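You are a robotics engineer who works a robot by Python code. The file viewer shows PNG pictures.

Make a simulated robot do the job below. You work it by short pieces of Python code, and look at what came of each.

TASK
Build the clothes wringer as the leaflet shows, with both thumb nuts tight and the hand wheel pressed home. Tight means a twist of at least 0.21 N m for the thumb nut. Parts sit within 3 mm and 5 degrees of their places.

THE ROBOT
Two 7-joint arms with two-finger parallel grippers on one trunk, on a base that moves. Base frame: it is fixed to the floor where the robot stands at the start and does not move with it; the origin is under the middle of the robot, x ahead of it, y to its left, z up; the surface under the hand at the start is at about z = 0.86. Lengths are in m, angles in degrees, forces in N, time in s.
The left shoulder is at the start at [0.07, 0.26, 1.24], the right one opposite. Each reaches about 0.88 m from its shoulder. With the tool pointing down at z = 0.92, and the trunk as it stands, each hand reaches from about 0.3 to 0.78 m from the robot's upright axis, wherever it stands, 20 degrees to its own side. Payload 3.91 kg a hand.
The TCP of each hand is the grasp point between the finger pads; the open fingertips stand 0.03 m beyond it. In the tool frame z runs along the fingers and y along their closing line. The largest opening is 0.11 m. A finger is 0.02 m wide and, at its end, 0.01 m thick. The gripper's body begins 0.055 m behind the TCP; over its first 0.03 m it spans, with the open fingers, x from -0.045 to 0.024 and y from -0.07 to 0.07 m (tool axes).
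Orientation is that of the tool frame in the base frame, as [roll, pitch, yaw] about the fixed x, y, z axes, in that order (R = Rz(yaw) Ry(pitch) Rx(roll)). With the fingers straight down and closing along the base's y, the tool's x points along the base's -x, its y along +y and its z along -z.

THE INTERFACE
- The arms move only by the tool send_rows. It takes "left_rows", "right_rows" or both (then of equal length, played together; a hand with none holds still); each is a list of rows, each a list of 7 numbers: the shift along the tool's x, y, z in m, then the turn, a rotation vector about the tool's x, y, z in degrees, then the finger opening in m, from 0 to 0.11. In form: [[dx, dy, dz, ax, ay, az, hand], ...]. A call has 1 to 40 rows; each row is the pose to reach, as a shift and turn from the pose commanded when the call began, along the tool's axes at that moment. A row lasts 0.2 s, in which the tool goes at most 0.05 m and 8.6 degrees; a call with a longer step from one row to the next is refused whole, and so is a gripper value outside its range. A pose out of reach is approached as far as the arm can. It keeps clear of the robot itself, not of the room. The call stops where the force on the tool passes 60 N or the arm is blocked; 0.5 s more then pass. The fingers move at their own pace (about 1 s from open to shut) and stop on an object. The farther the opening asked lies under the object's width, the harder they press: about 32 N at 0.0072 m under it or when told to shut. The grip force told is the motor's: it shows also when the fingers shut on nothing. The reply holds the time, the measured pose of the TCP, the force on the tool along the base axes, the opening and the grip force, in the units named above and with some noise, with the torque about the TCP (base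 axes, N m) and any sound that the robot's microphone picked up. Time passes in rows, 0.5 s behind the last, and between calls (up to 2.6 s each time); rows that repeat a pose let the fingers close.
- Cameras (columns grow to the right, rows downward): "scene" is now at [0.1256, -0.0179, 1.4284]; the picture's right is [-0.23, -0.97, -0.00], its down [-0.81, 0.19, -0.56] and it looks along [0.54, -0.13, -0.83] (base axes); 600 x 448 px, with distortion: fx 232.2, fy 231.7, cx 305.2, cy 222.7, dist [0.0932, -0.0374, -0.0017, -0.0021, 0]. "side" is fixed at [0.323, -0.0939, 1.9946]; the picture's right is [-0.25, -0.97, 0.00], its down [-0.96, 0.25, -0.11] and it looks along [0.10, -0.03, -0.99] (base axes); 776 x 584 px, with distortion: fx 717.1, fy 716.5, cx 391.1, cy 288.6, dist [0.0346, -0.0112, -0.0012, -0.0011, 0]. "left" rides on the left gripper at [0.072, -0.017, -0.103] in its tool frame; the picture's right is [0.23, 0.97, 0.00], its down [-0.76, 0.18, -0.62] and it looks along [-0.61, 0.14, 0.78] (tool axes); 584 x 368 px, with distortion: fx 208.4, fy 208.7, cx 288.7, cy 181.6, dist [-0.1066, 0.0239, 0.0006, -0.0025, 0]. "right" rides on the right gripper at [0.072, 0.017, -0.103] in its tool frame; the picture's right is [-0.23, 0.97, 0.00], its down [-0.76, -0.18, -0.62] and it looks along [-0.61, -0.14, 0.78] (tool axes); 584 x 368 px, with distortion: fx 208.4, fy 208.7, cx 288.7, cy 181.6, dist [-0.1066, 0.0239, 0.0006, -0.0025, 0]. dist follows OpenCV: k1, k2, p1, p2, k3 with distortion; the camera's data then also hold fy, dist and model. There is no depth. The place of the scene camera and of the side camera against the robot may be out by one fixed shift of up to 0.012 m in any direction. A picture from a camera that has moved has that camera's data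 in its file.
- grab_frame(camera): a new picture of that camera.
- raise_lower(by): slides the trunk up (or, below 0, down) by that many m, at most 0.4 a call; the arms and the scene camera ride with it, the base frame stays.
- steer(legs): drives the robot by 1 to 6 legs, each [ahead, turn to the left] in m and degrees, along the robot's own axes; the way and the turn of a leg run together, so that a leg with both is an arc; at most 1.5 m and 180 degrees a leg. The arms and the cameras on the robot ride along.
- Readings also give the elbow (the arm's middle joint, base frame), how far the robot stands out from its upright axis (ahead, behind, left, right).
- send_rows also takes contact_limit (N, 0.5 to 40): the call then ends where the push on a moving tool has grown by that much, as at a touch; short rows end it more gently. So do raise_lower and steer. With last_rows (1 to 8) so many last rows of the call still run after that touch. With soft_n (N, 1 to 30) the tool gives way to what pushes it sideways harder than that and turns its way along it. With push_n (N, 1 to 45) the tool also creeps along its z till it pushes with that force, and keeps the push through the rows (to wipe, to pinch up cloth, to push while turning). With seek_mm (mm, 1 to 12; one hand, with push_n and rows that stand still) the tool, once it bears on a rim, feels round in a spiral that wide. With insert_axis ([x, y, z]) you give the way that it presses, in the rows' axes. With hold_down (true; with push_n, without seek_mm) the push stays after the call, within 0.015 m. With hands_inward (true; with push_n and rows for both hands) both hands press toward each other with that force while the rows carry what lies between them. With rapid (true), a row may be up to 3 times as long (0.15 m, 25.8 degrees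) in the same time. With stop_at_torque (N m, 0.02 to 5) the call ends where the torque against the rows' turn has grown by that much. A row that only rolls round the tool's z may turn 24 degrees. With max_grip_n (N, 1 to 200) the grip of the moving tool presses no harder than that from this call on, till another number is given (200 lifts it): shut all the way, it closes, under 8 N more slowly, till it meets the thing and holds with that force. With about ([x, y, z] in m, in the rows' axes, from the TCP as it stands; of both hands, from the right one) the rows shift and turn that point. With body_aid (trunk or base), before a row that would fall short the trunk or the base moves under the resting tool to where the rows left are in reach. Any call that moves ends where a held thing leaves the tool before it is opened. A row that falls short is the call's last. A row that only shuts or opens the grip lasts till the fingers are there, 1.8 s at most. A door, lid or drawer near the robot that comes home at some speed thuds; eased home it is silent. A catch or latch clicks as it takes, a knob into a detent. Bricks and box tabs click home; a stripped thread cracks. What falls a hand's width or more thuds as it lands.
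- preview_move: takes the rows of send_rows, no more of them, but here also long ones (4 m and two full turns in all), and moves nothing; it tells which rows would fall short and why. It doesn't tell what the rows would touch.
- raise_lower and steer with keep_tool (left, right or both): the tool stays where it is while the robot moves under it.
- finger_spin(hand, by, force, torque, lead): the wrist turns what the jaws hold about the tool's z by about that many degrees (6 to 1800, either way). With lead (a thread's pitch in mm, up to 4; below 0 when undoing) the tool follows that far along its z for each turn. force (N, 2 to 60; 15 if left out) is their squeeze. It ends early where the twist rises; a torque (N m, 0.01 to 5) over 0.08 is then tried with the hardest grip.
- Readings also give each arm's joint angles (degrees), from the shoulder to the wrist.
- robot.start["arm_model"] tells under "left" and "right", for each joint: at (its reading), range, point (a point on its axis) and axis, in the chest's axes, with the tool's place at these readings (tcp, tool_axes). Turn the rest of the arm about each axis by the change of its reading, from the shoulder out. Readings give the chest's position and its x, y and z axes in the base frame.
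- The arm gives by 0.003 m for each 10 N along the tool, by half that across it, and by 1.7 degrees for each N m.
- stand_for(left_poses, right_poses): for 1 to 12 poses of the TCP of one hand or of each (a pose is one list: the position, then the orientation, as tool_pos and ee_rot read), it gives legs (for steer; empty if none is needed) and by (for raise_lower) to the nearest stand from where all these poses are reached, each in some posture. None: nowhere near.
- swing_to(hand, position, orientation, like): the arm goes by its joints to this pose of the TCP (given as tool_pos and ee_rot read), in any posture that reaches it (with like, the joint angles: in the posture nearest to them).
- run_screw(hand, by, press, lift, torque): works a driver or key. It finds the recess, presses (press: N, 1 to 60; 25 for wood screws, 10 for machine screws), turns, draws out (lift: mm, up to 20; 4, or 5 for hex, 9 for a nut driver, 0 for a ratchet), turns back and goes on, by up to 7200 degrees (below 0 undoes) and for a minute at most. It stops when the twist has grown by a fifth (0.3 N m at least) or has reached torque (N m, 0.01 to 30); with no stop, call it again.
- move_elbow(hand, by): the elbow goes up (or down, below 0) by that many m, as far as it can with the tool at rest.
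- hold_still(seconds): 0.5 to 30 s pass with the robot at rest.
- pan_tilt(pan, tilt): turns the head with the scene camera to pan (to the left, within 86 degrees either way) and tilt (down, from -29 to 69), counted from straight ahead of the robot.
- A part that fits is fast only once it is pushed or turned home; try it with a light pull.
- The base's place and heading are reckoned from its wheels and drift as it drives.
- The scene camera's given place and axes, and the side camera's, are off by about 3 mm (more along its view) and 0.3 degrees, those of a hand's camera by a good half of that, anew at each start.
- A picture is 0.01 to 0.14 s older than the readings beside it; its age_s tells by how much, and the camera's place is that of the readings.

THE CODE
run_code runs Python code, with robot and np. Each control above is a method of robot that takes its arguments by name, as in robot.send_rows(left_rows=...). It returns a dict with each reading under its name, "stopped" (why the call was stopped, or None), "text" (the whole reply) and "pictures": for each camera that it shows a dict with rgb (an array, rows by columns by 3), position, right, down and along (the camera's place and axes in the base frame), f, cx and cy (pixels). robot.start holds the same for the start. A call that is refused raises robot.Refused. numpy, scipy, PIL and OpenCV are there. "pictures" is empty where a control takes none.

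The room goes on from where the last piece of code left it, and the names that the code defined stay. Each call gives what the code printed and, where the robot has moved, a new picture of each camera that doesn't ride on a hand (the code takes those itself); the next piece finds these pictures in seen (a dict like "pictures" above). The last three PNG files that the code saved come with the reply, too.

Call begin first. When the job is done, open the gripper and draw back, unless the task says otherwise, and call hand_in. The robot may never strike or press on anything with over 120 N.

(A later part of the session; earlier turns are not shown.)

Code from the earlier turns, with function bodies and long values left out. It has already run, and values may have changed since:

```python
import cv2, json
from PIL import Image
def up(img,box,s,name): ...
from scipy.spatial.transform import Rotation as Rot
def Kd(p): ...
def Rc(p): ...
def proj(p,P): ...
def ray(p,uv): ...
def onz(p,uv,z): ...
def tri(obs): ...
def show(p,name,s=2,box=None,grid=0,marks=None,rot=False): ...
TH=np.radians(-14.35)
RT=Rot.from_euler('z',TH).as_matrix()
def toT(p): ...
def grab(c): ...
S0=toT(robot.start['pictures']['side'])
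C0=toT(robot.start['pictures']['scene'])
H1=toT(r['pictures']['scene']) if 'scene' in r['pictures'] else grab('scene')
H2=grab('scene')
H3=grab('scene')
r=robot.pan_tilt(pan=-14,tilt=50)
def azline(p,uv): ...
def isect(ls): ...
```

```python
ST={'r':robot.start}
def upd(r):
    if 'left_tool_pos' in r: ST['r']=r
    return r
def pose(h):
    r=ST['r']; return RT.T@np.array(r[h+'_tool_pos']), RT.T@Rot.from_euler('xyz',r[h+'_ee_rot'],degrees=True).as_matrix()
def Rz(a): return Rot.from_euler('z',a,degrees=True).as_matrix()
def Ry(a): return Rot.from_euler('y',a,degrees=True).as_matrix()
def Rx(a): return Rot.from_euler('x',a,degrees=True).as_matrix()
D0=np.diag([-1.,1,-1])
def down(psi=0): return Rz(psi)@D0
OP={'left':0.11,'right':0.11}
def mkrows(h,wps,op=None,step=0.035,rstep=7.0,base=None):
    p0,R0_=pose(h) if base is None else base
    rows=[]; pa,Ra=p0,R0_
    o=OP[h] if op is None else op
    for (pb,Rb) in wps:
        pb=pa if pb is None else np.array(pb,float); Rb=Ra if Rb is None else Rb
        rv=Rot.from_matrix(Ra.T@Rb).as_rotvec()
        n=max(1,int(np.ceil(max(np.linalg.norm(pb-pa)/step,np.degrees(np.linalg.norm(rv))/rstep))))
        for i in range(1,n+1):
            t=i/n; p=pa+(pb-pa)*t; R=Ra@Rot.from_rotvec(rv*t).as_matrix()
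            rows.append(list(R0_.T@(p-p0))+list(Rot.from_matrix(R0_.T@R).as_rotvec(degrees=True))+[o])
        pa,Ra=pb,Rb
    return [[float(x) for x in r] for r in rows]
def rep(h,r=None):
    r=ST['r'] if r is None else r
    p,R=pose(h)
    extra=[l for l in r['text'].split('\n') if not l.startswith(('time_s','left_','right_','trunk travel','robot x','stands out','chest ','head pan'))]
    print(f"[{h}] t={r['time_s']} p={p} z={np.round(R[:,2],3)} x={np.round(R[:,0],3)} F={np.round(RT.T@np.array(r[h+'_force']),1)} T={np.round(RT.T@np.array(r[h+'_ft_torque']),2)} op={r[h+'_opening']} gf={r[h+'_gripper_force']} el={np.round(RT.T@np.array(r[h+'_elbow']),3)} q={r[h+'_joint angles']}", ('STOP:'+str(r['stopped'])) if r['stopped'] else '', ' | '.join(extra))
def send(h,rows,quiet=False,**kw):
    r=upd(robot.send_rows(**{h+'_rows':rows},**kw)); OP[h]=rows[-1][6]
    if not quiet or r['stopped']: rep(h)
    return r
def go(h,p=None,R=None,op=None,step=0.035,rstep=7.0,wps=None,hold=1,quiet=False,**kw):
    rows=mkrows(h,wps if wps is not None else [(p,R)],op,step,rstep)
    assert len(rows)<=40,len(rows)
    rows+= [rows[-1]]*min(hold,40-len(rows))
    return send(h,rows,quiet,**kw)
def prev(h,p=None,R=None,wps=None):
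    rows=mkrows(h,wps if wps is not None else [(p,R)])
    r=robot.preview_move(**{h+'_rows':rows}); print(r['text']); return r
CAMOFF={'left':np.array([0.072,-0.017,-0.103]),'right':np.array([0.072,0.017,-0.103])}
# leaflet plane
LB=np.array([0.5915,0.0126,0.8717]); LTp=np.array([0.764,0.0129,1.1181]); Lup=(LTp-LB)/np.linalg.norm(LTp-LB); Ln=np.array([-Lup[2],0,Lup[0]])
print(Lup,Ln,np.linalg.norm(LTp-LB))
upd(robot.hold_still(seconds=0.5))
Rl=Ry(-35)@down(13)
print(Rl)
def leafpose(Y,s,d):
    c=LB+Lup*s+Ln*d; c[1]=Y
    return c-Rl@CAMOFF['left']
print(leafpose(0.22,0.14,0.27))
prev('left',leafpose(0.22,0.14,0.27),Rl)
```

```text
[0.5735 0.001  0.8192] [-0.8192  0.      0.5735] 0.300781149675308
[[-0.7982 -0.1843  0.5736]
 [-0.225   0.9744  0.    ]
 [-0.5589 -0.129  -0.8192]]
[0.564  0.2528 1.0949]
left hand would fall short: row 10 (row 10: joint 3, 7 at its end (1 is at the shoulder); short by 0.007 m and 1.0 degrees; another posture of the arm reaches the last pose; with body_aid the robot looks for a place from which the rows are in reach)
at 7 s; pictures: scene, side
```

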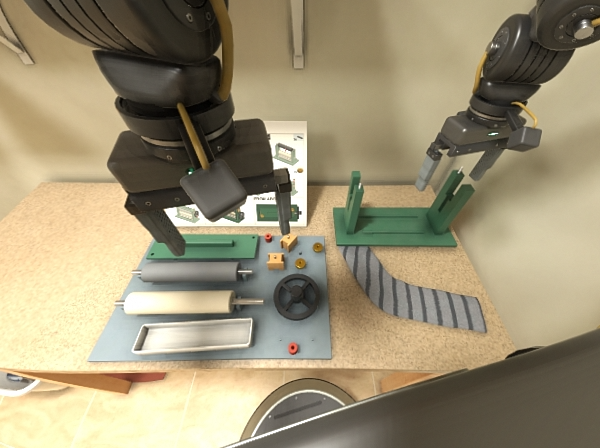

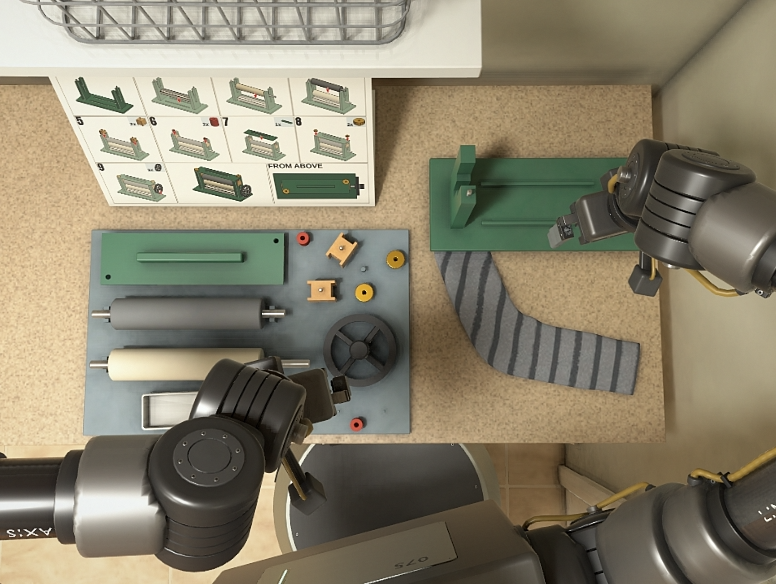

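```python
AM=robot.start['arm_model']
def rodr(a,t):
    K=np.array([[0,-a[2],a[1]],[a[2],0,-a[0]],[-a[1],a[0],0]]); return np.eye(3)+np.sin(t)*K+(1-np.cos(t))*K@K
AMn={}
for h in AM:
    m=AM[h]; ax=np.array(m['axis'],float); ax/=np.linalg.norm(ax,axis=1,keepdims=True)
    U,_,Vt=np.linalg.svd(np.array(m['tool_axes'],float).T)
    AMn[h]=dict(at=np.array(m['at']),rng=np.array(m['range']),pt=np.array(m['point']),ax=ax,tcp=np.array(m['tcp']),R=U@Vt)
def fk_c(h,q):
    m=AMn[h]; R=np.eye(3); t=np.zeros(3); pts=[];axs=[]
    for i in range(7):
        pts.append(R@m['pt'][i]+t); axs.append(R@m['ax'][i])
        Ri=rodr(m['ax'][i],np.radians(q[i]-m['at'][i])); ti=m['pt'][i]-Ri@m['pt'][i]
        t=R@ti+t; R=R@Ri
    return R@m['tcp']+t,R@m['R'],np.array(pts),np.array(axs)
def chest():
    r=ST['r']; A=np.array(r['chest axes']).T
    return RT.T@np.array(r['chest position']),RT.T@A
def fk(h,q,ch=None):
    c,A=chest() if ch is None else ch
    p,R,pts,axs=fk_c(h,q); return A@p+c,A@R,pts@A.T+c,axs@A.T
def ik(h,p,R,q0,ch=None,it=60,margin=2):
    q=np.array(q0,float); rng=AMn[h]['rng']
    for _ in range(it):
        pp,RR,pts,axs=fk(h,q,ch)
        e=np.r_[p-pp,0.3*Rot.from_matrix(R@RR.T).as_rotvec()]
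        if np.linalg.norm(e)<2e-4: return q,True
        J=np.vstack([np.cross(axs,pp-pts).T,0.3*axs.T])
        for _2 in range(3):
            dq=J.T@np.linalg.solve(J@J.T+1e-4*np.eye(6),e)
            bad=((q<=rng[:,0]+margin+1e-6)&(dq<0))|((q>=rng[:,1]-margin-1e-6)&(dq>0))
            if not bad.any(): break
            J[:,bad]=0
        dq=np.degrees(dq); dq*=min(1,25/max(np.abs(dq).max(),1e-9))
        q=np.clip(q+dq,rng[:,0]+margin,rng[:,1]-margin)
    return q,False
def iks(h,p,R,n=40,ch=None,seed=0):
    rg=np.random.default_rng(seed); rng=AMn[h]['rng']; out=[]
    for _ in range(n):
        q,ok=ik(h,np.array(p,float),R,rg.uniform(rng[:,0],rng[:,1]),ch)
        if ok: out.append(q)
    return out
def liks(h,p,R,n=40,ch=None,top=8):
    s=iks(h,p,R,n,ch); rng=AMn[h]['rng']
    s.sort(key=lambda q:-np.min(np.minimum(q-rng[:,0],rng[:,1]-q)))
    for q in s[:top]:
        pts=fk(h,q,ch)[2]; print(np.round(q),'el',np.round(pts[3],2),'w',np.round(pts[4],2),'marg',round(np.min(np.minimum(q-rng[:,0],rng[:,1]-q))))
    return s
for h in AM: print(fk(h,ST['r'][h+'_joint angles'])[:3],pose(h))
for h in AM: print(h,fk_c(h,np.zeros(7))[2:],fk_c(h,np.zeros(7))[:2])
print('left leaflet'); s=liks('left',leafpose(0.22,0.14,0.27),Rl)
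print('right, frame mid psi90'); s=liks('right',[0.595,-0.245,1.0],down(90),top=15)
print('right, frame right psi90'); s=liks('right',[0.595,-0.37,1.1],down(90),top=15)
print('right, roller psi90'); s=liks('right',[0.38,0.31,0.9],down(90),top=15)
```

```text
(array([0.2986, 0.1037, 1.2316]), array([[-0.969 , -0.2472,  0.0006],
       [-0.2472,  0.969 , -0.0006],
       [-0.0004, -0.0008, -1.    ]]), array([[0.021 , 0.2   , 1.2401],
       [0.0031, 0.2701, 1.24  ],
       [0.0745, 0.3039, 1.3215],
       [0.25  , 0.3533, 1.5163],
       [0.2486, 0.1224, 1.478 ],
       [0.2985, 0.1039, 1.4216],
       [0.2986, 0.1038, 1.3666]])) (array([0.298 , 0.1026, 1.2312]), array([[-0.9688, -0.2478,  0.0004],
       [-0.2478,  0.9688, -0.0017],
       [ 0.    , -0.0017, -1.    ]]))
(array([ 0.5066, -0.2663,  1.1425]), array([[-0.9687, -0.2483,  0.0012],
       [-0.2483,  0.9687,  0.0008],
       [-0.0014,  0.0005, -1.    ]]), array([[ 0.1141, -0.1638,  1.2401],
       [ 0.132 , -0.234 ,  1.2401],
       [ 0.1825, -0.2891,  1.3256],
       [ 0.327 , -0.4035,  1.5183],
       [ 0.4669, -0.2588,  1.3987],
       [ 0.5064, -0.2665,  1.3325],
       [ 0.5065, -0.2665,  1.2775]])) (array([ 0.5073, -0.2673,  1.1424]), array([[-0.9684, -0.2495,  0.    ],
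       [-0.2495,  0.9684, -0.    ],
       [-0.    , -0.    , -1.    ]]))
left (array([[ 0.0698,  0.188 ,  0.0001],
       [ 0.0697,  0.2603,  0.0002],
       [ 0.0698,  0.2603, -0.1134],
       [ 0.1009,  0.2603, -0.3783],
       [ 0.0699,  0.2603, -0.6103],
       [ 0.0699,  0.2603, -0.6879],
       [ 0.0699,  0.2603, -0.7429]]), array([[ 0.    , -1.    ,  0.0001],
       [ 1.    ,  0.    ,  0.0002],
       [-0.0002,  0.    ,  1.    ],
       [ 0.0001, -1.    , -0.    ],
       [ 1.    ,  0.0001,  0.0002],
       [ 0.0001, -1.    , -0.    ],
       [-0.0002,  0.    ,  1.    ]])) (array([ 0.07  ,  0.2603, -0.8779]), array([[-1.    , -0.0001,  0.0002],
       [-0.0001,  1.    , -0.    ],
       [-0.0002, -0.    , -1.    ]]))
right (array([[ 0.0698, -0.1876,  0.0001],
       [ 0.0698, -0.26  ,  0.0001],
       [ 0.0699, -0.2601, -0.1135],
       [ 0.1009, -0.2602, -0.3783],
       [ 0.0699, -0.2602, -0.6104],
       [ 0.07  , -0.2602, -0.6879],
       [ 0.07  , -0.2602, -0.7429]]), array([[ 0.    , -1.    ,  0.0001],
       [-1.    ,  0.0001, -0.0001],
       [ 0.0002, -0.0002, -1.    ],
       [-0.0002, -1.    ,  0.0002],
       [-1.    ,  0.0001, -0.0001],
       [-0.0002, -1.    ,  0.0002],
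       [ 0.0001, -0.0002, -1.    ]])) (array([ 0.07  , -0.2602, -0.8779]), array([[-1.    ,  0.0002,  0.0001],
       [ 0.0002,  1.    , -0.0002],
       [-0.0001, -0.0002, -1.    ]]))
left leaflet
[ 99.  22. -86. 104. -81. -22. 169.] el [0.32 0.47 1.3 ] w [0.44 0.27 1.32] marg 3
[ 99.  22. -86. 104. -82. -23. 169.] el [0.32 0.47 1.3 ] w [0.44 0.27 1.32] marg 2
[ 98.  22. -85. 104. -82. -23. 169.] el [0.32 0.47 1.3 ] w [0.44 0.27 1.32] marg 2
right, frame mid psi90
[ 115.   46. -127.  102.  -69.   13.   67.] el [ 0.45 -0.42  1.34] w [ 0.58 -0.24  1.27] marg 15
[116. -12. 129. 104.  53.  18. 106.] el [ 0.45 -0.09  1.39] w [ 0.57 -0.25  1.26] marg 11
[-57. 139.  37. 103. -56.  17.  70.] el [ 0.45 -0.4   1.38] w [ 0.57 -0.24  1.26] marg 8
[110. -16. 118. 102.  64.  14. 109.] el [ 0.46 -0.07  1.36] w [ 0.58 -0.25  1.27] marg 7
[-54. 143.  28. 104. -47.  19.  73.] el [ 0.44 -0.38  1.4 ] w [ 0.57 -0.24  1.26] marg 4
[100. -19. 101. 100.  81.   8. 113.] el [ 0.46 -0.05  1.3 ] w [ 0.59 -0.25  1.27] marg 3
[-53. 144.  26. 104. -45.  19.  74.] el [ 0.44 -0.37  1.41] w [ 0.57 -0.24  1.26] marg 3
[ 123.   40. -145.  104.  -54.   17.   71.] el [ 0.45 -0.39  1.38] w [ 0.57 -0.24  1.26] marg 2
[124.  -5. 145. 105.  33.  22. 100.] el [ 0.45 -0.14  1.43] w [ 0.57 -0.25  1.26] marg 2
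[ 104.   50. -107.  100.  -82.    8.   64.] el [ 0.45 -0.43  1.29] w [ 0.59 -0.24  1.27] marg 2
[-52. 145.  24. 105. -43.  20.  74.] el [ 0.44 -0.37  1.41] w [ 0.57 -0.24  1.26] marg 2
[124.  -5. 145. 105.  33.  22. 100.] el [ 0.45 -0.14  1.43] w [ 0.57 -0.25  1.26] marg 2
[-52. 145.  24. 105. -43.  20.  74.] el [ 0.44 -0.37  1.41] w [ 0.57 -0.24  1.26] marg 2
[124.  -5. 145. 105.  33.  22. 100.] el [ 0.45 -0.14  1.43] w [ 0.57 -0.25  1.26] marg 2
[124.  -5. 145. 105.  33.  22. 100.] el [ 0.45 -0.14  1.43] w [ 0.57 -0.25  1.26] marg 2
right, frame right psi90
[-38. 130.  27.  97. -68.  28.  49.] el [ 0.37 -0.46  1.42] w [ 0.57 -0.35  1.36] marg 16
[-36. 133.  21.  98. -62.  30.  51.] el [ 0.37 -0.45  1.44] w [ 0.57 -0.35  1.36] marg 14
[-36. 133.  20.  98. -61.  30.  51.] el [ 0.37 -0.45  1.44] w [ 0.56 -0.35  1.36] marg 14
[135.   7. 135. 101.  33.  36.  86.] el [ 0.42 -0.23  1.49] w [ 0.55 -0.37  1.35] marg 12
[-34. 136.  15.  98. -56.  32.  53.] el [ 0.37 -0.44  1.45] w [ 0.56 -0.35  1.36] marg 11
[138.  10. 140. 101.  25.  37.  83.] el [ 0.41 -0.25  1.5 ] w [ 0.55 -0.36  1.35] marg 7
[-33. 140.   7.  99. -46.  34.  56.] el [ 0.37 -0.42  1.47] w [ 0.56 -0.35  1.35] marg 7
[ 137.   54. -141.   95.  -77.   24.   46.] el [ 0.38 -0.48  1.4 ] w [ 0.57 -0.35  1.36] marg 6
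[ 136.   55. -139.   95.  -79.   23.   46.] el [ 0.38 -0.48  1.39] w [ 0.57 -0.35  1.36] marg 5
[139.  11. 142. 101.  21.  38.  82.] el [ 0.4  -0.26  1.5 ] w [ 0.55 -0.36  1.35] marg 5
[139.  11. 142. 101.  21.  38.  82.] el [ 0.4  -0.26  1.5 ] w [ 0.55 -0.36  1.35] marg 5
[140.  11. 143. 101.  20.  38.  81.] el [ 0.4  -0.26  1.5 ] w [ 0.55 -0.36  1.35] marg 4
[ 135.   56. -137.   94.  -80.   23.   45.] el [ 0.38 -0.48  1.39] w [ 0.57 -0.35  1.36] marg 4
[ 138.   53. -144.   95.  -75.   25.   47.] el [ 0.38 -0.47  1.4 ] w [ 0.57 -0.35  1.36] marg 3
[113.  -2.  98.  94.  81.  22. 102.] el [ 0.48 -0.16  1.38] w [ 0.57 -0.38  1.36] marg 3
right, roller psi90
at 7 s; pictures: none, as the robot has not moved
```

```python
def campose(h,c,R): return np.array(c)-R@CAMOFF[h]
def lookleaf(Y,s,d,R):
    # camera aimed (19 deg off tool z) at leaflet point (Y,s), at normal distance d
    t=LB+Lup*s; t[1]=Y
    v=R@np.array([-0.30,0.04,0.953]); 
    c=t-v*d/(-v@Ln)
    p=campose('left',c,R)
    tips=[p+R@np.array([sx*0.012,sy*0.07,0.03]) for sx in(-1,1) for sy in(-1,1)]+[p+R@np.array([-0.045,sy*0.07,-0.055]) for sy in(-1,1)]
    return p,min((t_-LB)@Ln for t_ in tips),min(t_[2] for t_ in tips)
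for pit,psi in [(35,30),(35,45),(25,45),(45,90),(30,90),(35,60)]:
    R=Ry(-pit)@down(psi); p,cl,zm=lookleaf(0.22,0.14,0.27,R); print(pit,psi,p,cl,zm); prev('left',p,R)
```

```text
35 30 [0.5697 0.2197 1.1105] 0.1110727330226766 1.0599222446329843
every row is in reach
35 45 [0.5663 0.2152 1.1145] 0.11188436613601747 1.0567088579731327
every row is in reach
25 45 [0.583  0.2122 1.1409] 0.10638041365836126 1.089157998957737
every row is in reach
45 90 [0.5455 0.205  1.105 ] 0.12981481801508077 1.0343356480361388
every row is in reach
30 90 [0.5677 0.1963 1.1582] 0.12706306121298933 1.0972453569305902
every row is in reach
35 60 [0.5632 0.2101 1.1205] 0.11495446515195633 1.0577623421722957
every row is in reach
at 7 s; pictures: scene, side
```

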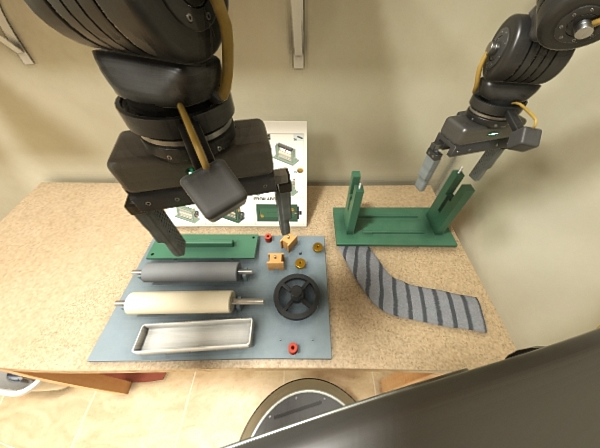

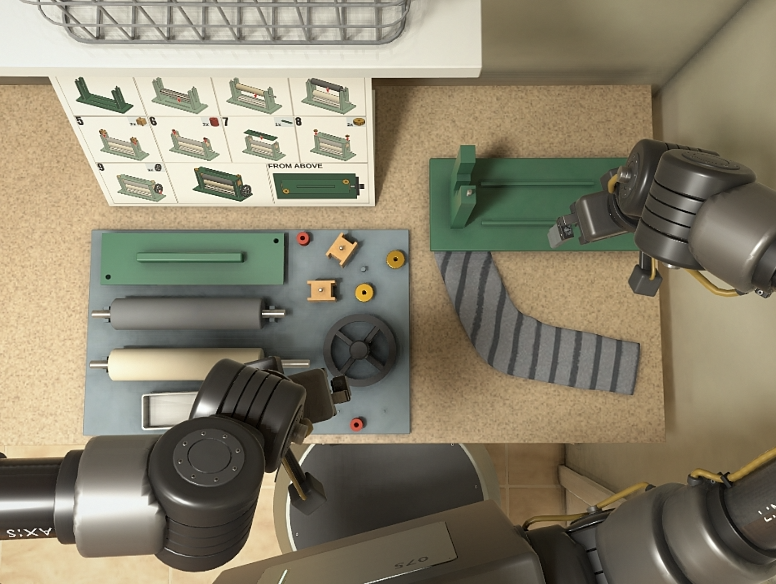

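```python
Rl=Ry(-35)@down(30); p,cl,zm=lookleaf(0.22,0.14,0.27,Rl)
go('left',p,Rl)
def gavg(c,n=3):
    ps=[grab(c) for _ in range(n)]; q=dict(ps[-1]); q['rgb']=np.mean([p['rgb'] for p in ps],0).astype(np.uint8); return q
def rect(p,o,ex,ey,w,h,res):
    # orthophoto on the plane o + a*ex + b*ey ; a right, b down
    a,b=np.meshgrid(np.arange(0,w,res),np.arange(0,h,res))
    P=np.array(o)+a.reshape(-1,1)*np.array(ex)+b.reshape(-1,1)*np.array(ey)
    uv=proj(p,P); Q=(P-p['position'])@Rc(p); uv[(Q[:,2]<=0)|((Q[:,0]**2+Q[:,1]**2)/Q[:,2]**2>6)]=-100
    uv=uv.reshape(a.shape+(2,)).astype(np.float32)
    return cv2.remap(p['rgb'],uv[...,0],uv[...,1],cv2.INTER_CUBIC)
def leafimg(p,Y0,Y1,s0,s1,res,name):
    o=LB+Lup*s1; o[1]=Y1
    Image.fromarray(rect(p,o,[0,-1,0],-Lup,Y1-Y0,s1-s0,res)).save(name)
P1=gavg('left'); show(P1,'a.png',2,rot=True); leafimg(P1,0,0.46,-0.01,0.31,0.0004,'b.png')
```

```text
[left] t=9.6 p=[0.5697 0.2216 1.1081] z=[ 0.574  0.008 -0.819] x=[-0.706 -0.501 -0.5  ] F=[ 0.1 -0.6  0. ] T=[0.01 0.01 0.02] op=0.11 gf=0.1 el=[0.314 0.418 1.402] q=[117.8, 14.1, -113.1, 104.1, -59.5, -11.7, -164.6]  left joints allow a turn about the tool's z of: [10.0, -340.0]
at 10 s; pictures: scene, side, a.png, b.png
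```

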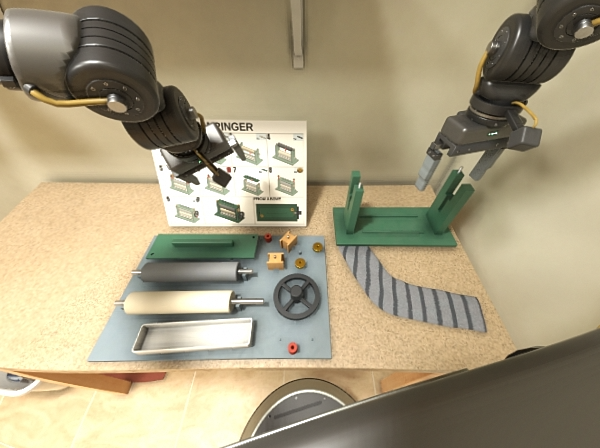

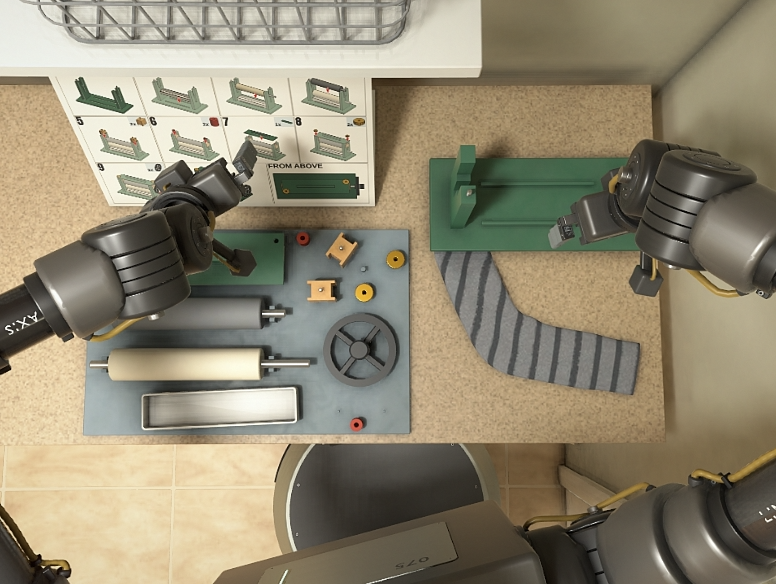

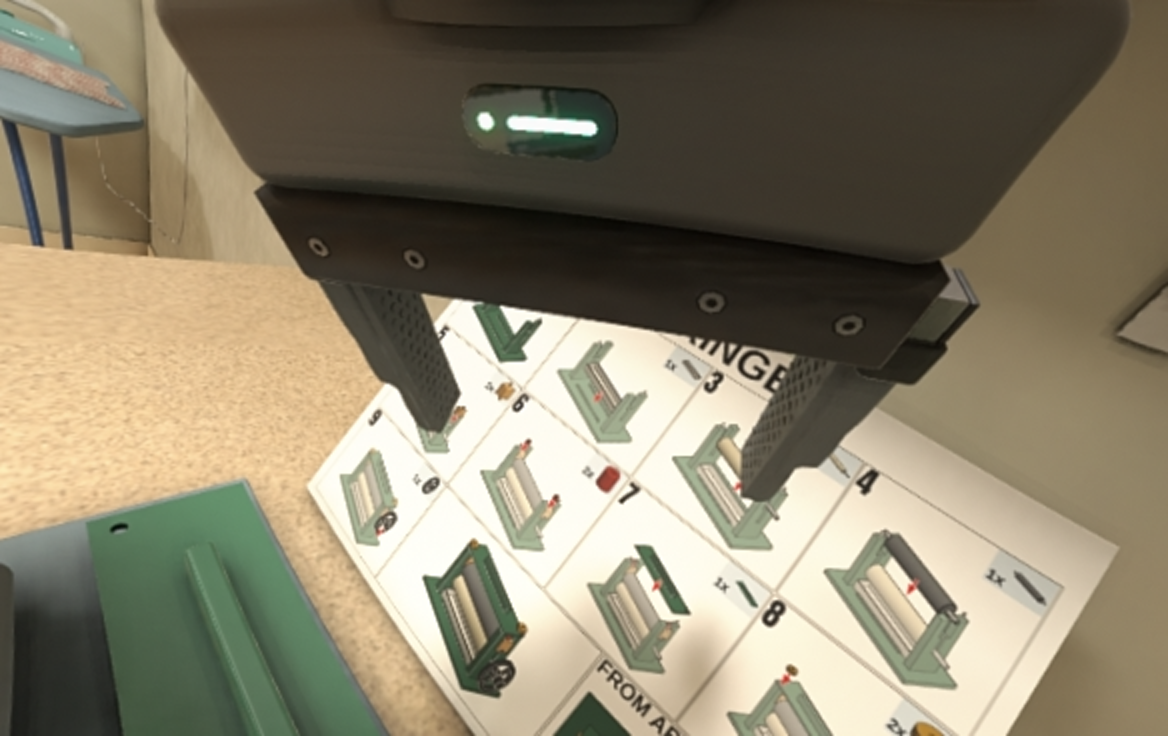

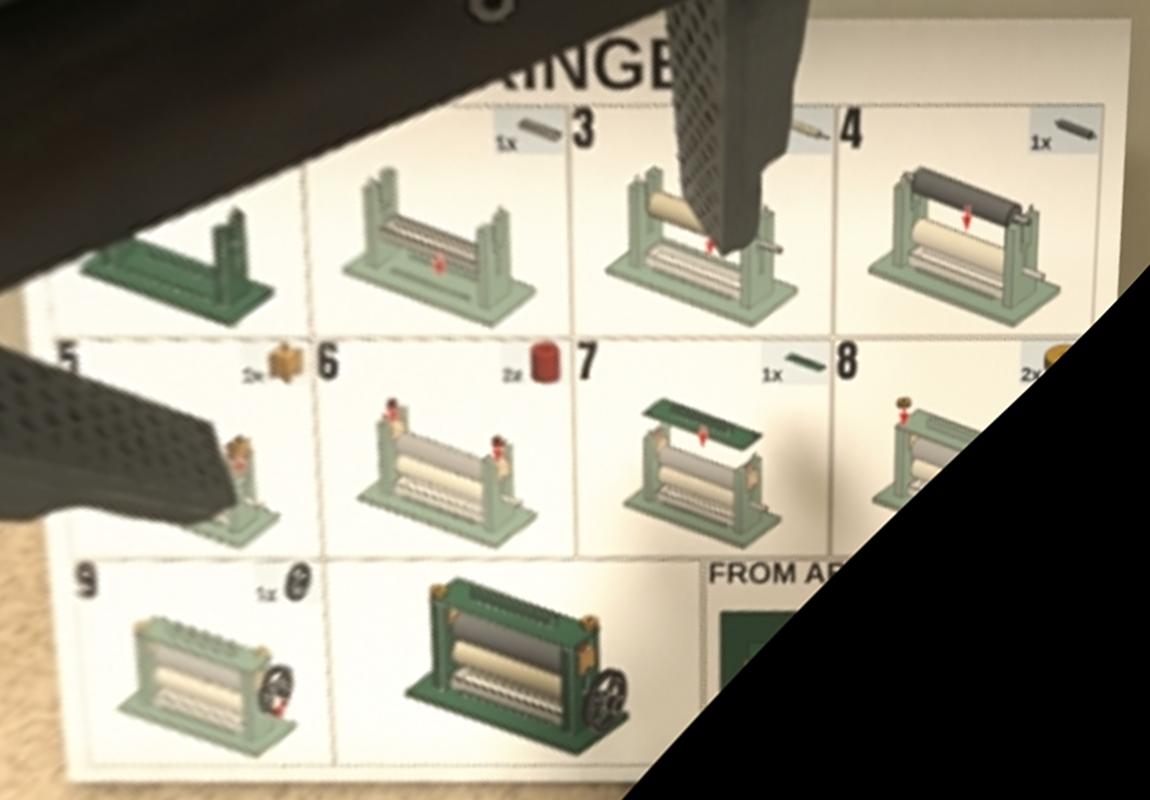

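```python
def curq(h): return np.array(ST['r'][h+'_joint angles'])
LP={}
for nm,(Y,s,d) in {'fin':(0.235,0.05,0.20),'9':(0.38,0.05,0.20),'above':(0.10,0.05,0.20)}.items():
    R=Ry(-35)@down(30 if nm!='9' else 38)
    p,cl,zm=lookleaf(Y,s,d,R); print(nm,p,cl,zm)
    rows=mkrows('left',[(p,R)]); t=robot.preview_move(left_rows=rows)['text']; print(t)
    if 'every row' in t and cl>0.03 and zm>0.93:
        go('left',p,R); LP[nm]=gavg('left',4)
if 'fin' in LP: leafimg(LP['fin'],0.17,0.33,0.0,0.1,0.00013,'a.png')
if '9' in LP: leafimg(LP['9'],0.32,0.45,0.0,0.1,0.00013,'b.png')
if 'above' in LP: leafimg(LP['above'],0.01,0.19,0.0,0.1,0.00014,'c.png')
```

```text
fin [0.5713 0.2479 0.9908] 0.04107273302267644 0.9401424910967339
every row is in reach
[left] t=10.9 p=[0.5716 0.2469 0.9925] z=[ 0.576 -0.004 -0.818] x=[-0.711 -0.495 -0.498] F=[ 0.   0.  -0.2] T=[-0.02  0.01  0.03] op=0.11 gf=0.0 el=[0.332 0.437 1.325] q=[105.5, 16.4, -119.9, 103.2, -49.8, -24.1, -171.2]  left joints allow a turn about the tool's z of: [10.0, -350.0]
9 [0.5684 0.393  0.991 ] 0.04121750016375396 0.9363115669211058
left hand would fall short: row 5 (row 5: joint 3, 7 at its end (1 is at the shoulder); short by 0.019 m and 1.0 degrees; another posture of the arm reaches the last pose; with body_aid the robot looks for a place from which the rows are in reach)
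above [0.5713 0.1129 0.9908] 0.04107273302267644 0.9401424910967339
every row is in reach
[left] t=12.4 p=[0.572  0.1129 0.9912] z=[ 0.57  -0.001 -0.821] x=[-0.71  -0.504 -0.492] F=[-0.4 -0.8  0. ] T=[-0.01 -0.    0.  ] op=0.11 gf=0.0 el=[0.373 0.315 1.321] q=[104.2, -2.7, -115.1, 95.4, -58.9, -22.7, -157.0]  left joints allow a turn about the tool's z of: [30.0, -340.0]
at 12 s; pictures: scene, side, a.png, c.png
```

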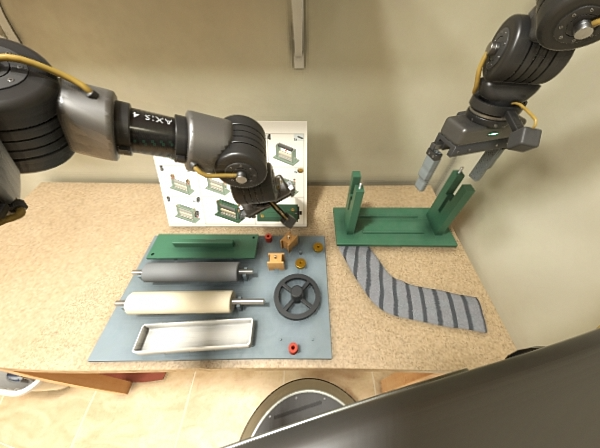

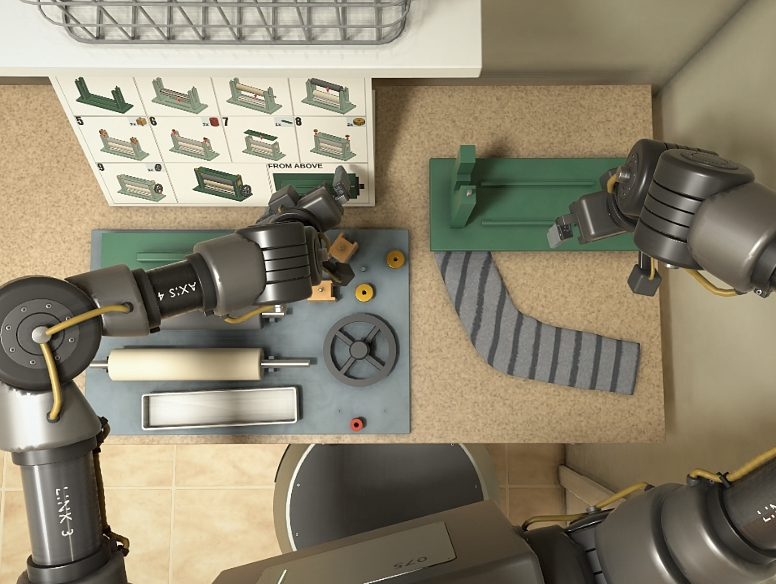

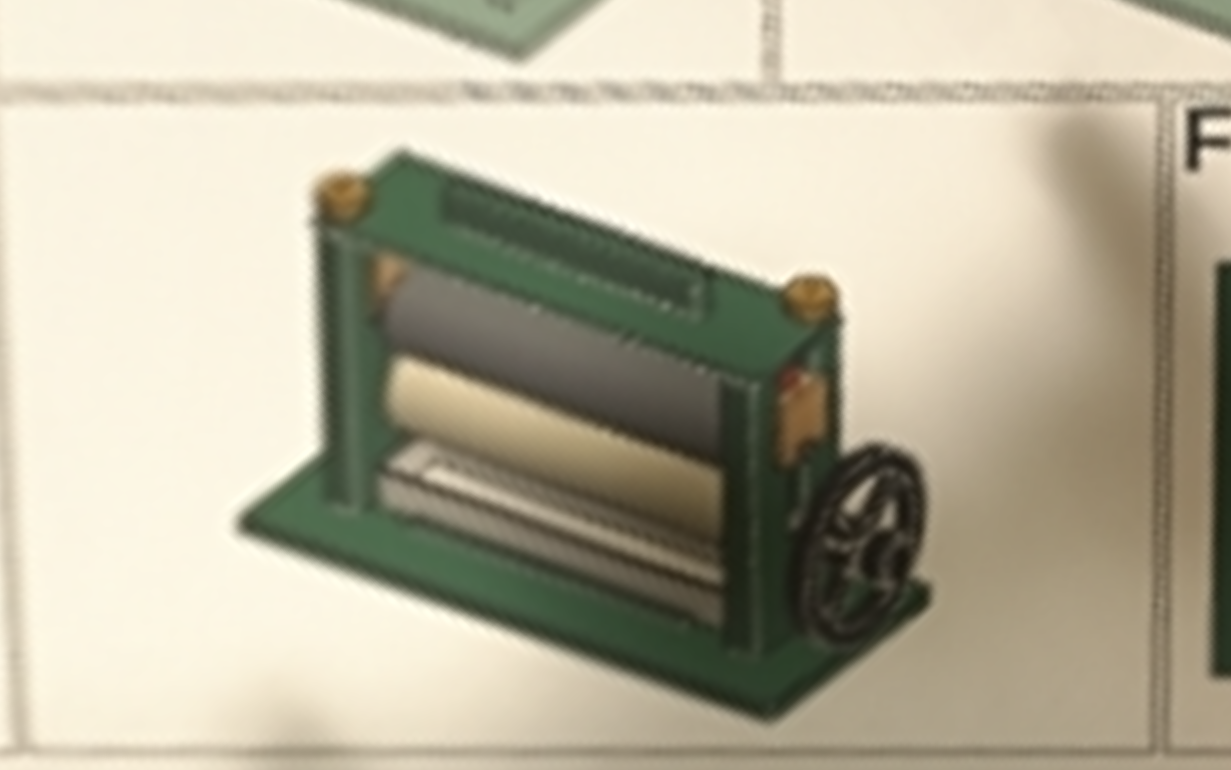

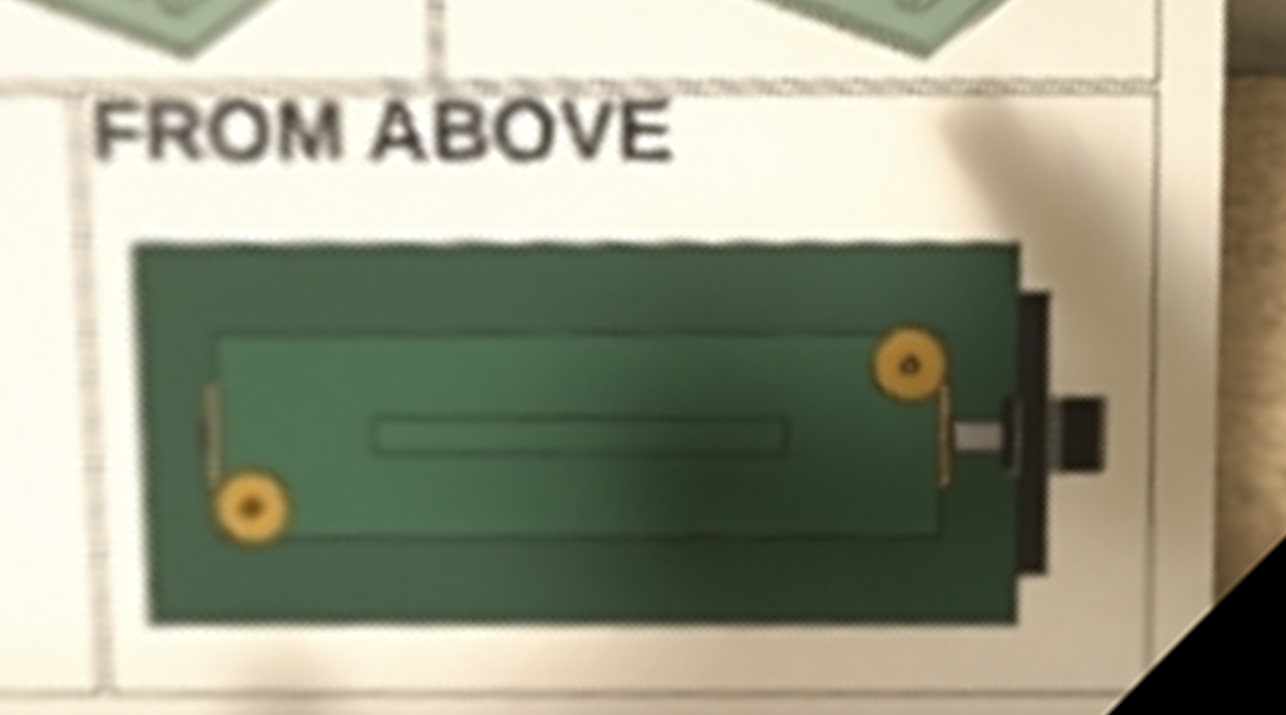

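```python
def tryleaf(nm,Y,s,d,pit,psi):
    R=Ry(-pit)@down(psi)
    p,cl,zm=lookleaf(Y,s,d,R); print(nm,p,cl,zm)
    rows=mkrows('left',[(p,R)]); t=robot.preview_move(left_rows=rows)['text']; print(t)
    if 'every row' in t and cl>0.028 and zm>0.93:
        go('left',p,R); LP[nm]=gavg('left',4); return True
tryleaf('8',0.09,0.135,0.19,35,45)
tryleaf('6',0.28,0.135,0.19,35,55)
tryleaf('5',0.375,0.135,0.19,35,65)
tryleaf('9',0.375,0.055,0.20,35,65)
if '9' in LP: leafimg(LP['9'],0.32,0.45,0.0,0.1,0.00013,'a.png')
if '5' in LP: leafimg(LP['5'],0.32,0.45,0.085,0.185,0.00013,'b.png')
if '6' in LP: leafimg(LP['6'],0.22,0.35,0.085,0.185,0.00013,'c.png')
```

```text
8 [0.6216 0.1053 1.0541] 0.03188436613601757 0.996251761532294
every row is in reach
[left] t=13.4 p=[0.6194 0.1043 1.0548] z=[ 0.576 -0.003 -0.817] x=[-0.578 -0.708 -0.405] F=[-0.5  0.5 -0.4] T=[ 0.04 -0.03  0.02] op=0.11 gf=0.0 el=[0.37  0.305 1.343] q=[107.4, -4.1, -109.6, 83.2, -61.4, -14.1, -151.2]  left joints allow a turn about the tool's z of: [40.0, -330.0]
6 [0.6173 0.2946 1.0548] 0.03369001945342791 0.9933743604052527
every row is in reach
[left] t=15.2 p=[0.6197 0.2959 1.0542] z=[ 0.571 -0.001 -0.821] x=[-0.475 -0.815 -0.331] F=[ 0.3  0.5 -0.2] T=[ 0.01 -0.01  0.  ] op=0.11 gf=0.0 el=[0.311 0.465 1.334] q=[106.9, 21.6, -111.7, 92.3, -54.4, -14.0, -159.7]  left joints allow a turn about the tool's z of: [30.0, -340.0]
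5 [0.613  0.3882 1.056 ] 0.036447764267025534 0.9921095838183416
every row is in reach
[left] t=16.4 p=[0.6118 0.388  1.0568] z=[ 0.571 -0.004 -0.821] x=[-0.344 -0.909 -0.235] F=[-0.1 -0.   0. ] T=[-0.01 -0.01  0.04] op=0.11 gf=0.1 el=[0.275 0.522 1.325] q=[106.7, 32.3, -112.6, 90.8, -51.1, -10.4, -160.8]  left joints allow a turn about the tool's z of: [20.0, -350.0]
9 [0.5604 0.3851 0.9983] 0.04644776426702552 0.9344391586444647
every row is in reach
[left] t=17.4 p=[0.5615 0.3841 0.9998] z=[ 0.572  0.006 -0.82 ] x=[-0.345 -0.906 -0.247] F=[-0.2 -0.7 -0.2] T=[-0.01  0.02 -0.01] op=0.11 gf=0.1 el=[0.259 0.545 1.298] q=[102.2, 36.8, -114.2, 102.5, -48.7, -20.9, -157.8]  left joints allow a turn about the tool's z of: [20.0, -340.0]
at 17 s; pictures: scene, side, a.png, b.png, c.png
```

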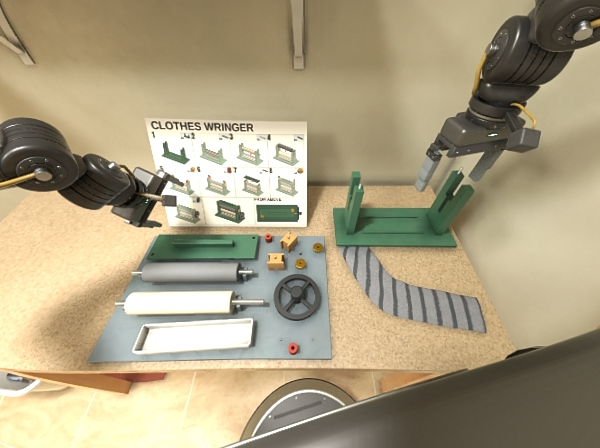

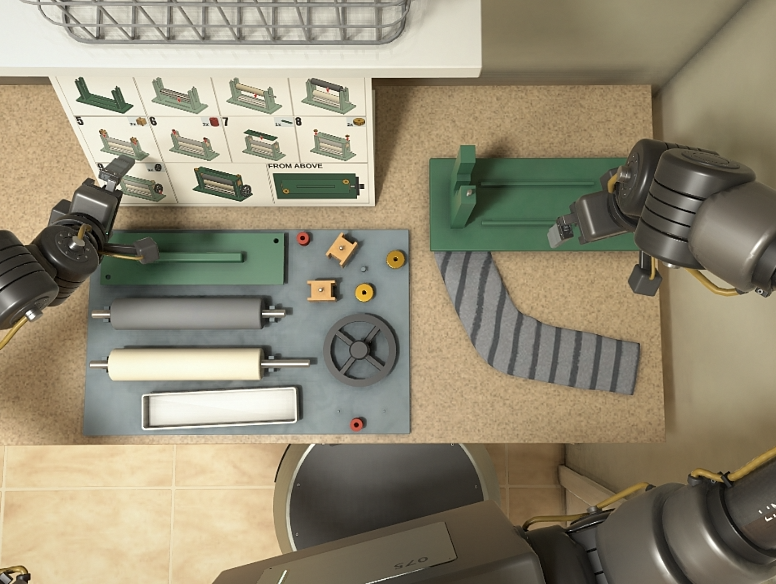

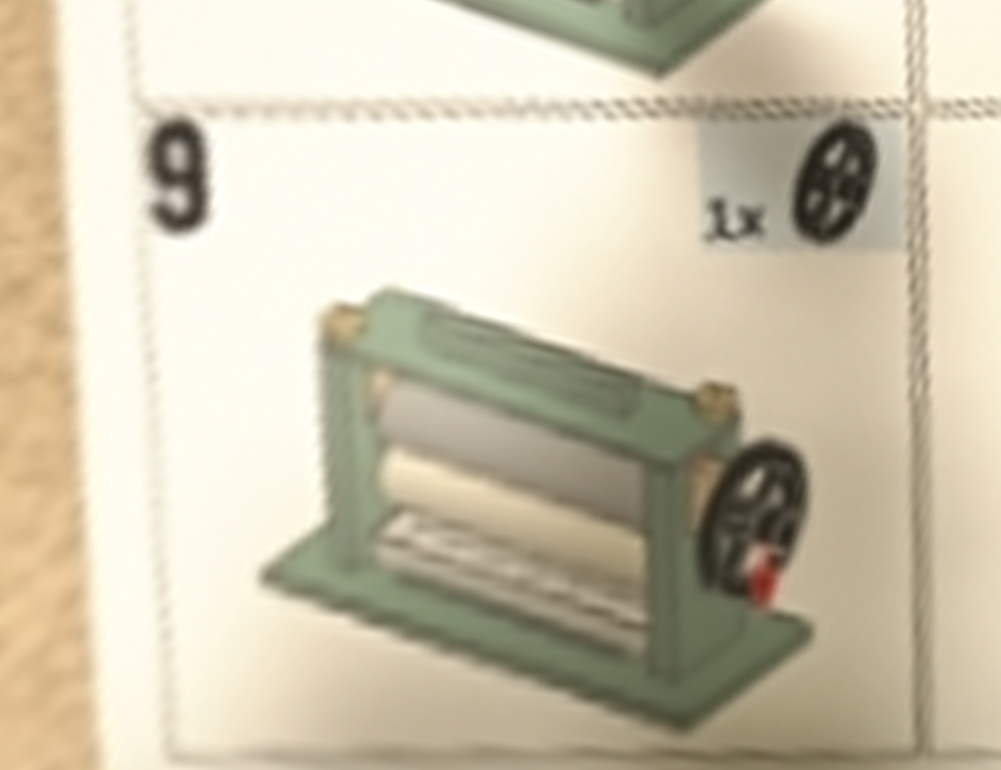

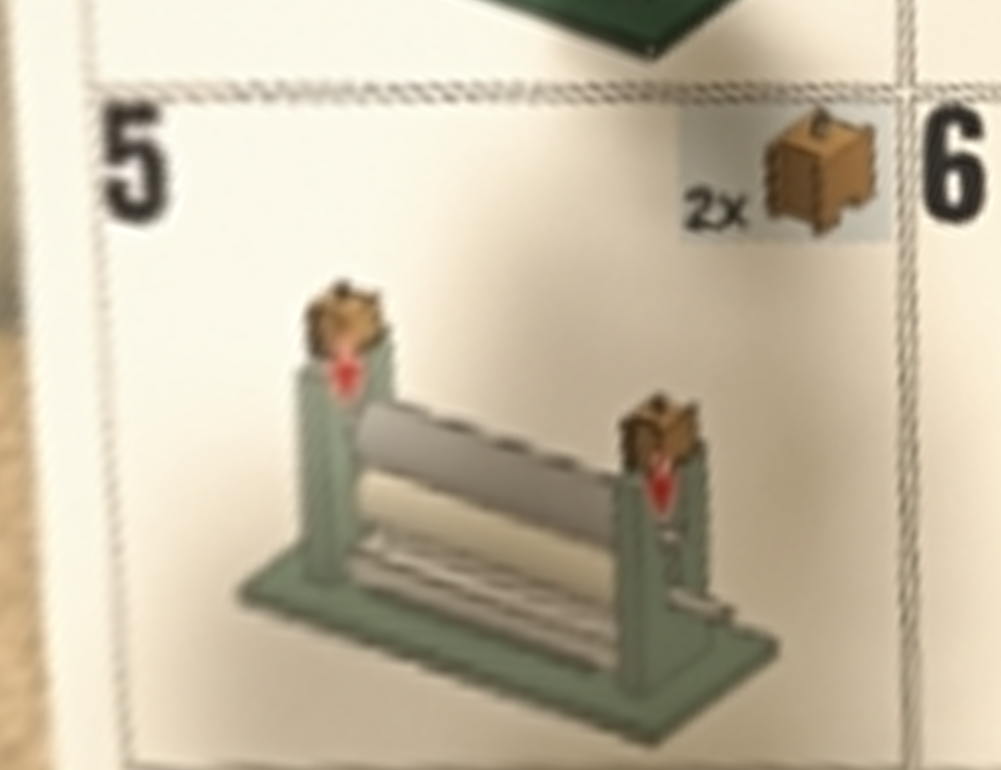

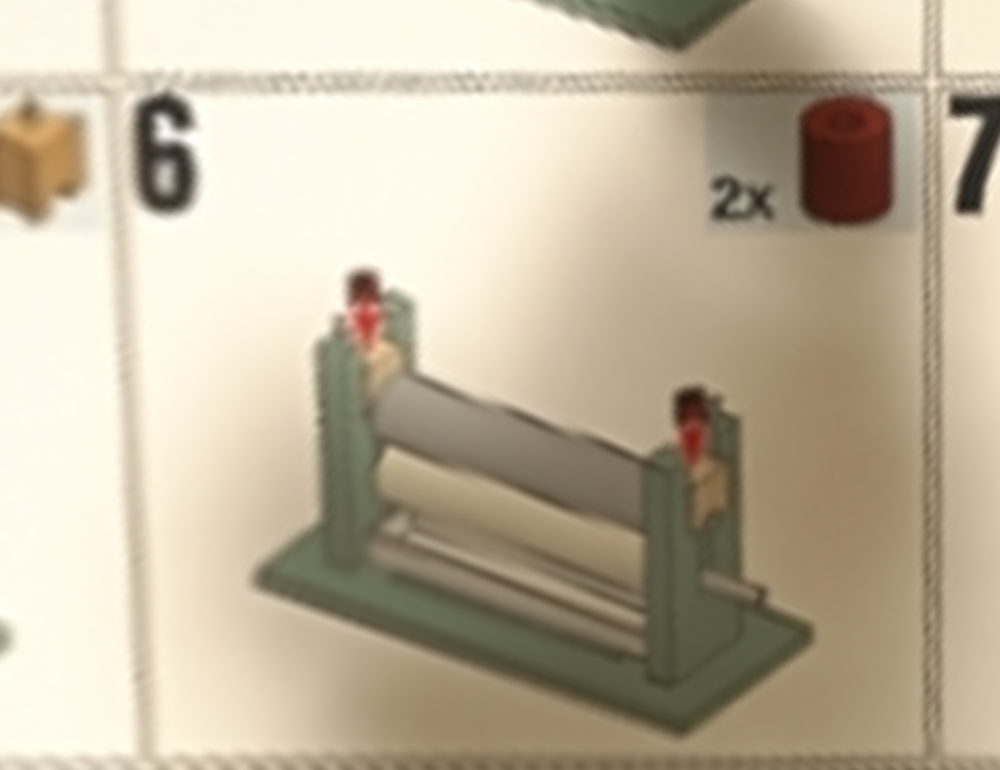

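```python
tryleaf('1',0.375,0.22,0.20,40,65)
tryleaf('2',0.28,0.22,0.20,40,60)
tryleaf('3',0.15,0.22,0.20,40,50)
def leafarr(p,Y0,Y1,s0,s1,res):
    o=LB+Lup*s1; o[1]=Y1
    return rect(p,o,[0,-1,0],-Lup,Y1-Y0,s1-s0,res)
Image.fromarray(np.hstack([leafarr(LP['1'],0.32,0.44,0.17,0.275,0.00016),leafarr(LP['2'],0.22,0.34,0.17,0.275,0.00016)])).save('a.png')
leafimg(LP['3'],0.01,0.24,0.17,0.275,0.00016,'b.png')
leafimg(LP['8'],0.01,0.24,0.085,0.185,0.00016,'c.png')
```

```text
1 [0.6509 0.3862 1.125 ] 0.0499077630605894 1.0580050599617299
every row is in reach
[left] t=19.0 p=[0.6507 0.3872 1.1252] z=[ 0.645  0.003 -0.764] x=[-0.32  -0.907 -0.274] F=[-0.4 -0.  -0.4] T=[ 0.01 -0.04 -0.03] op=0.11 gf=0.0 el=[0.28  0.504 1.352] q=[110.3, 29.5, -109.4, 83.9, -52.2, -8.0, -163.8]  left joints allow a turn about the tool's z of: [20.0, -350.0]
2 [0.6527 0.292  1.1247] 0.04877763514206803 1.0589212363101947
every row is in reach
[left] t=20.2 p=[0.6511 0.2931 1.1235] z=[ 0.644 -0.005 -0.765] x=[-0.385 -0.866 -0.319] F=[ 1.1 -0.2 -0.1] T=[-0.02  0.01  0.01] op=0.11 gf=0.0 el=[0.311 0.45  1.361] q=[111.4, 19.8, -109.3, 86.8, -54.9, -11.5, -156.9]  left joints allow a turn about the tool's z of: [30.0, -340.0]
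3 [0.6562 0.163  1.1244] 0.047044250539015585 1.0620247903218811
every row is in reach
[left] t=21.7 p=[0.6579 0.1612 1.1247] z=[ 0.643  0.002 -0.765] x=[-0.489 -0.768 -0.413] F=[-0.1  0.6  1. ] T=[-0.01 -0.01  0.01] op=0.11 gf=0.1 el=[0.349 0.346 1.375] q=[112.1, 2.5, -108.5, 80.5, -59.3, -11.7, -154.7]  left joints allow a turn about the tool's z of: [40.0, -340.0]
at 22 s; pictures: scene, side, a.png, b.png, c.png
```

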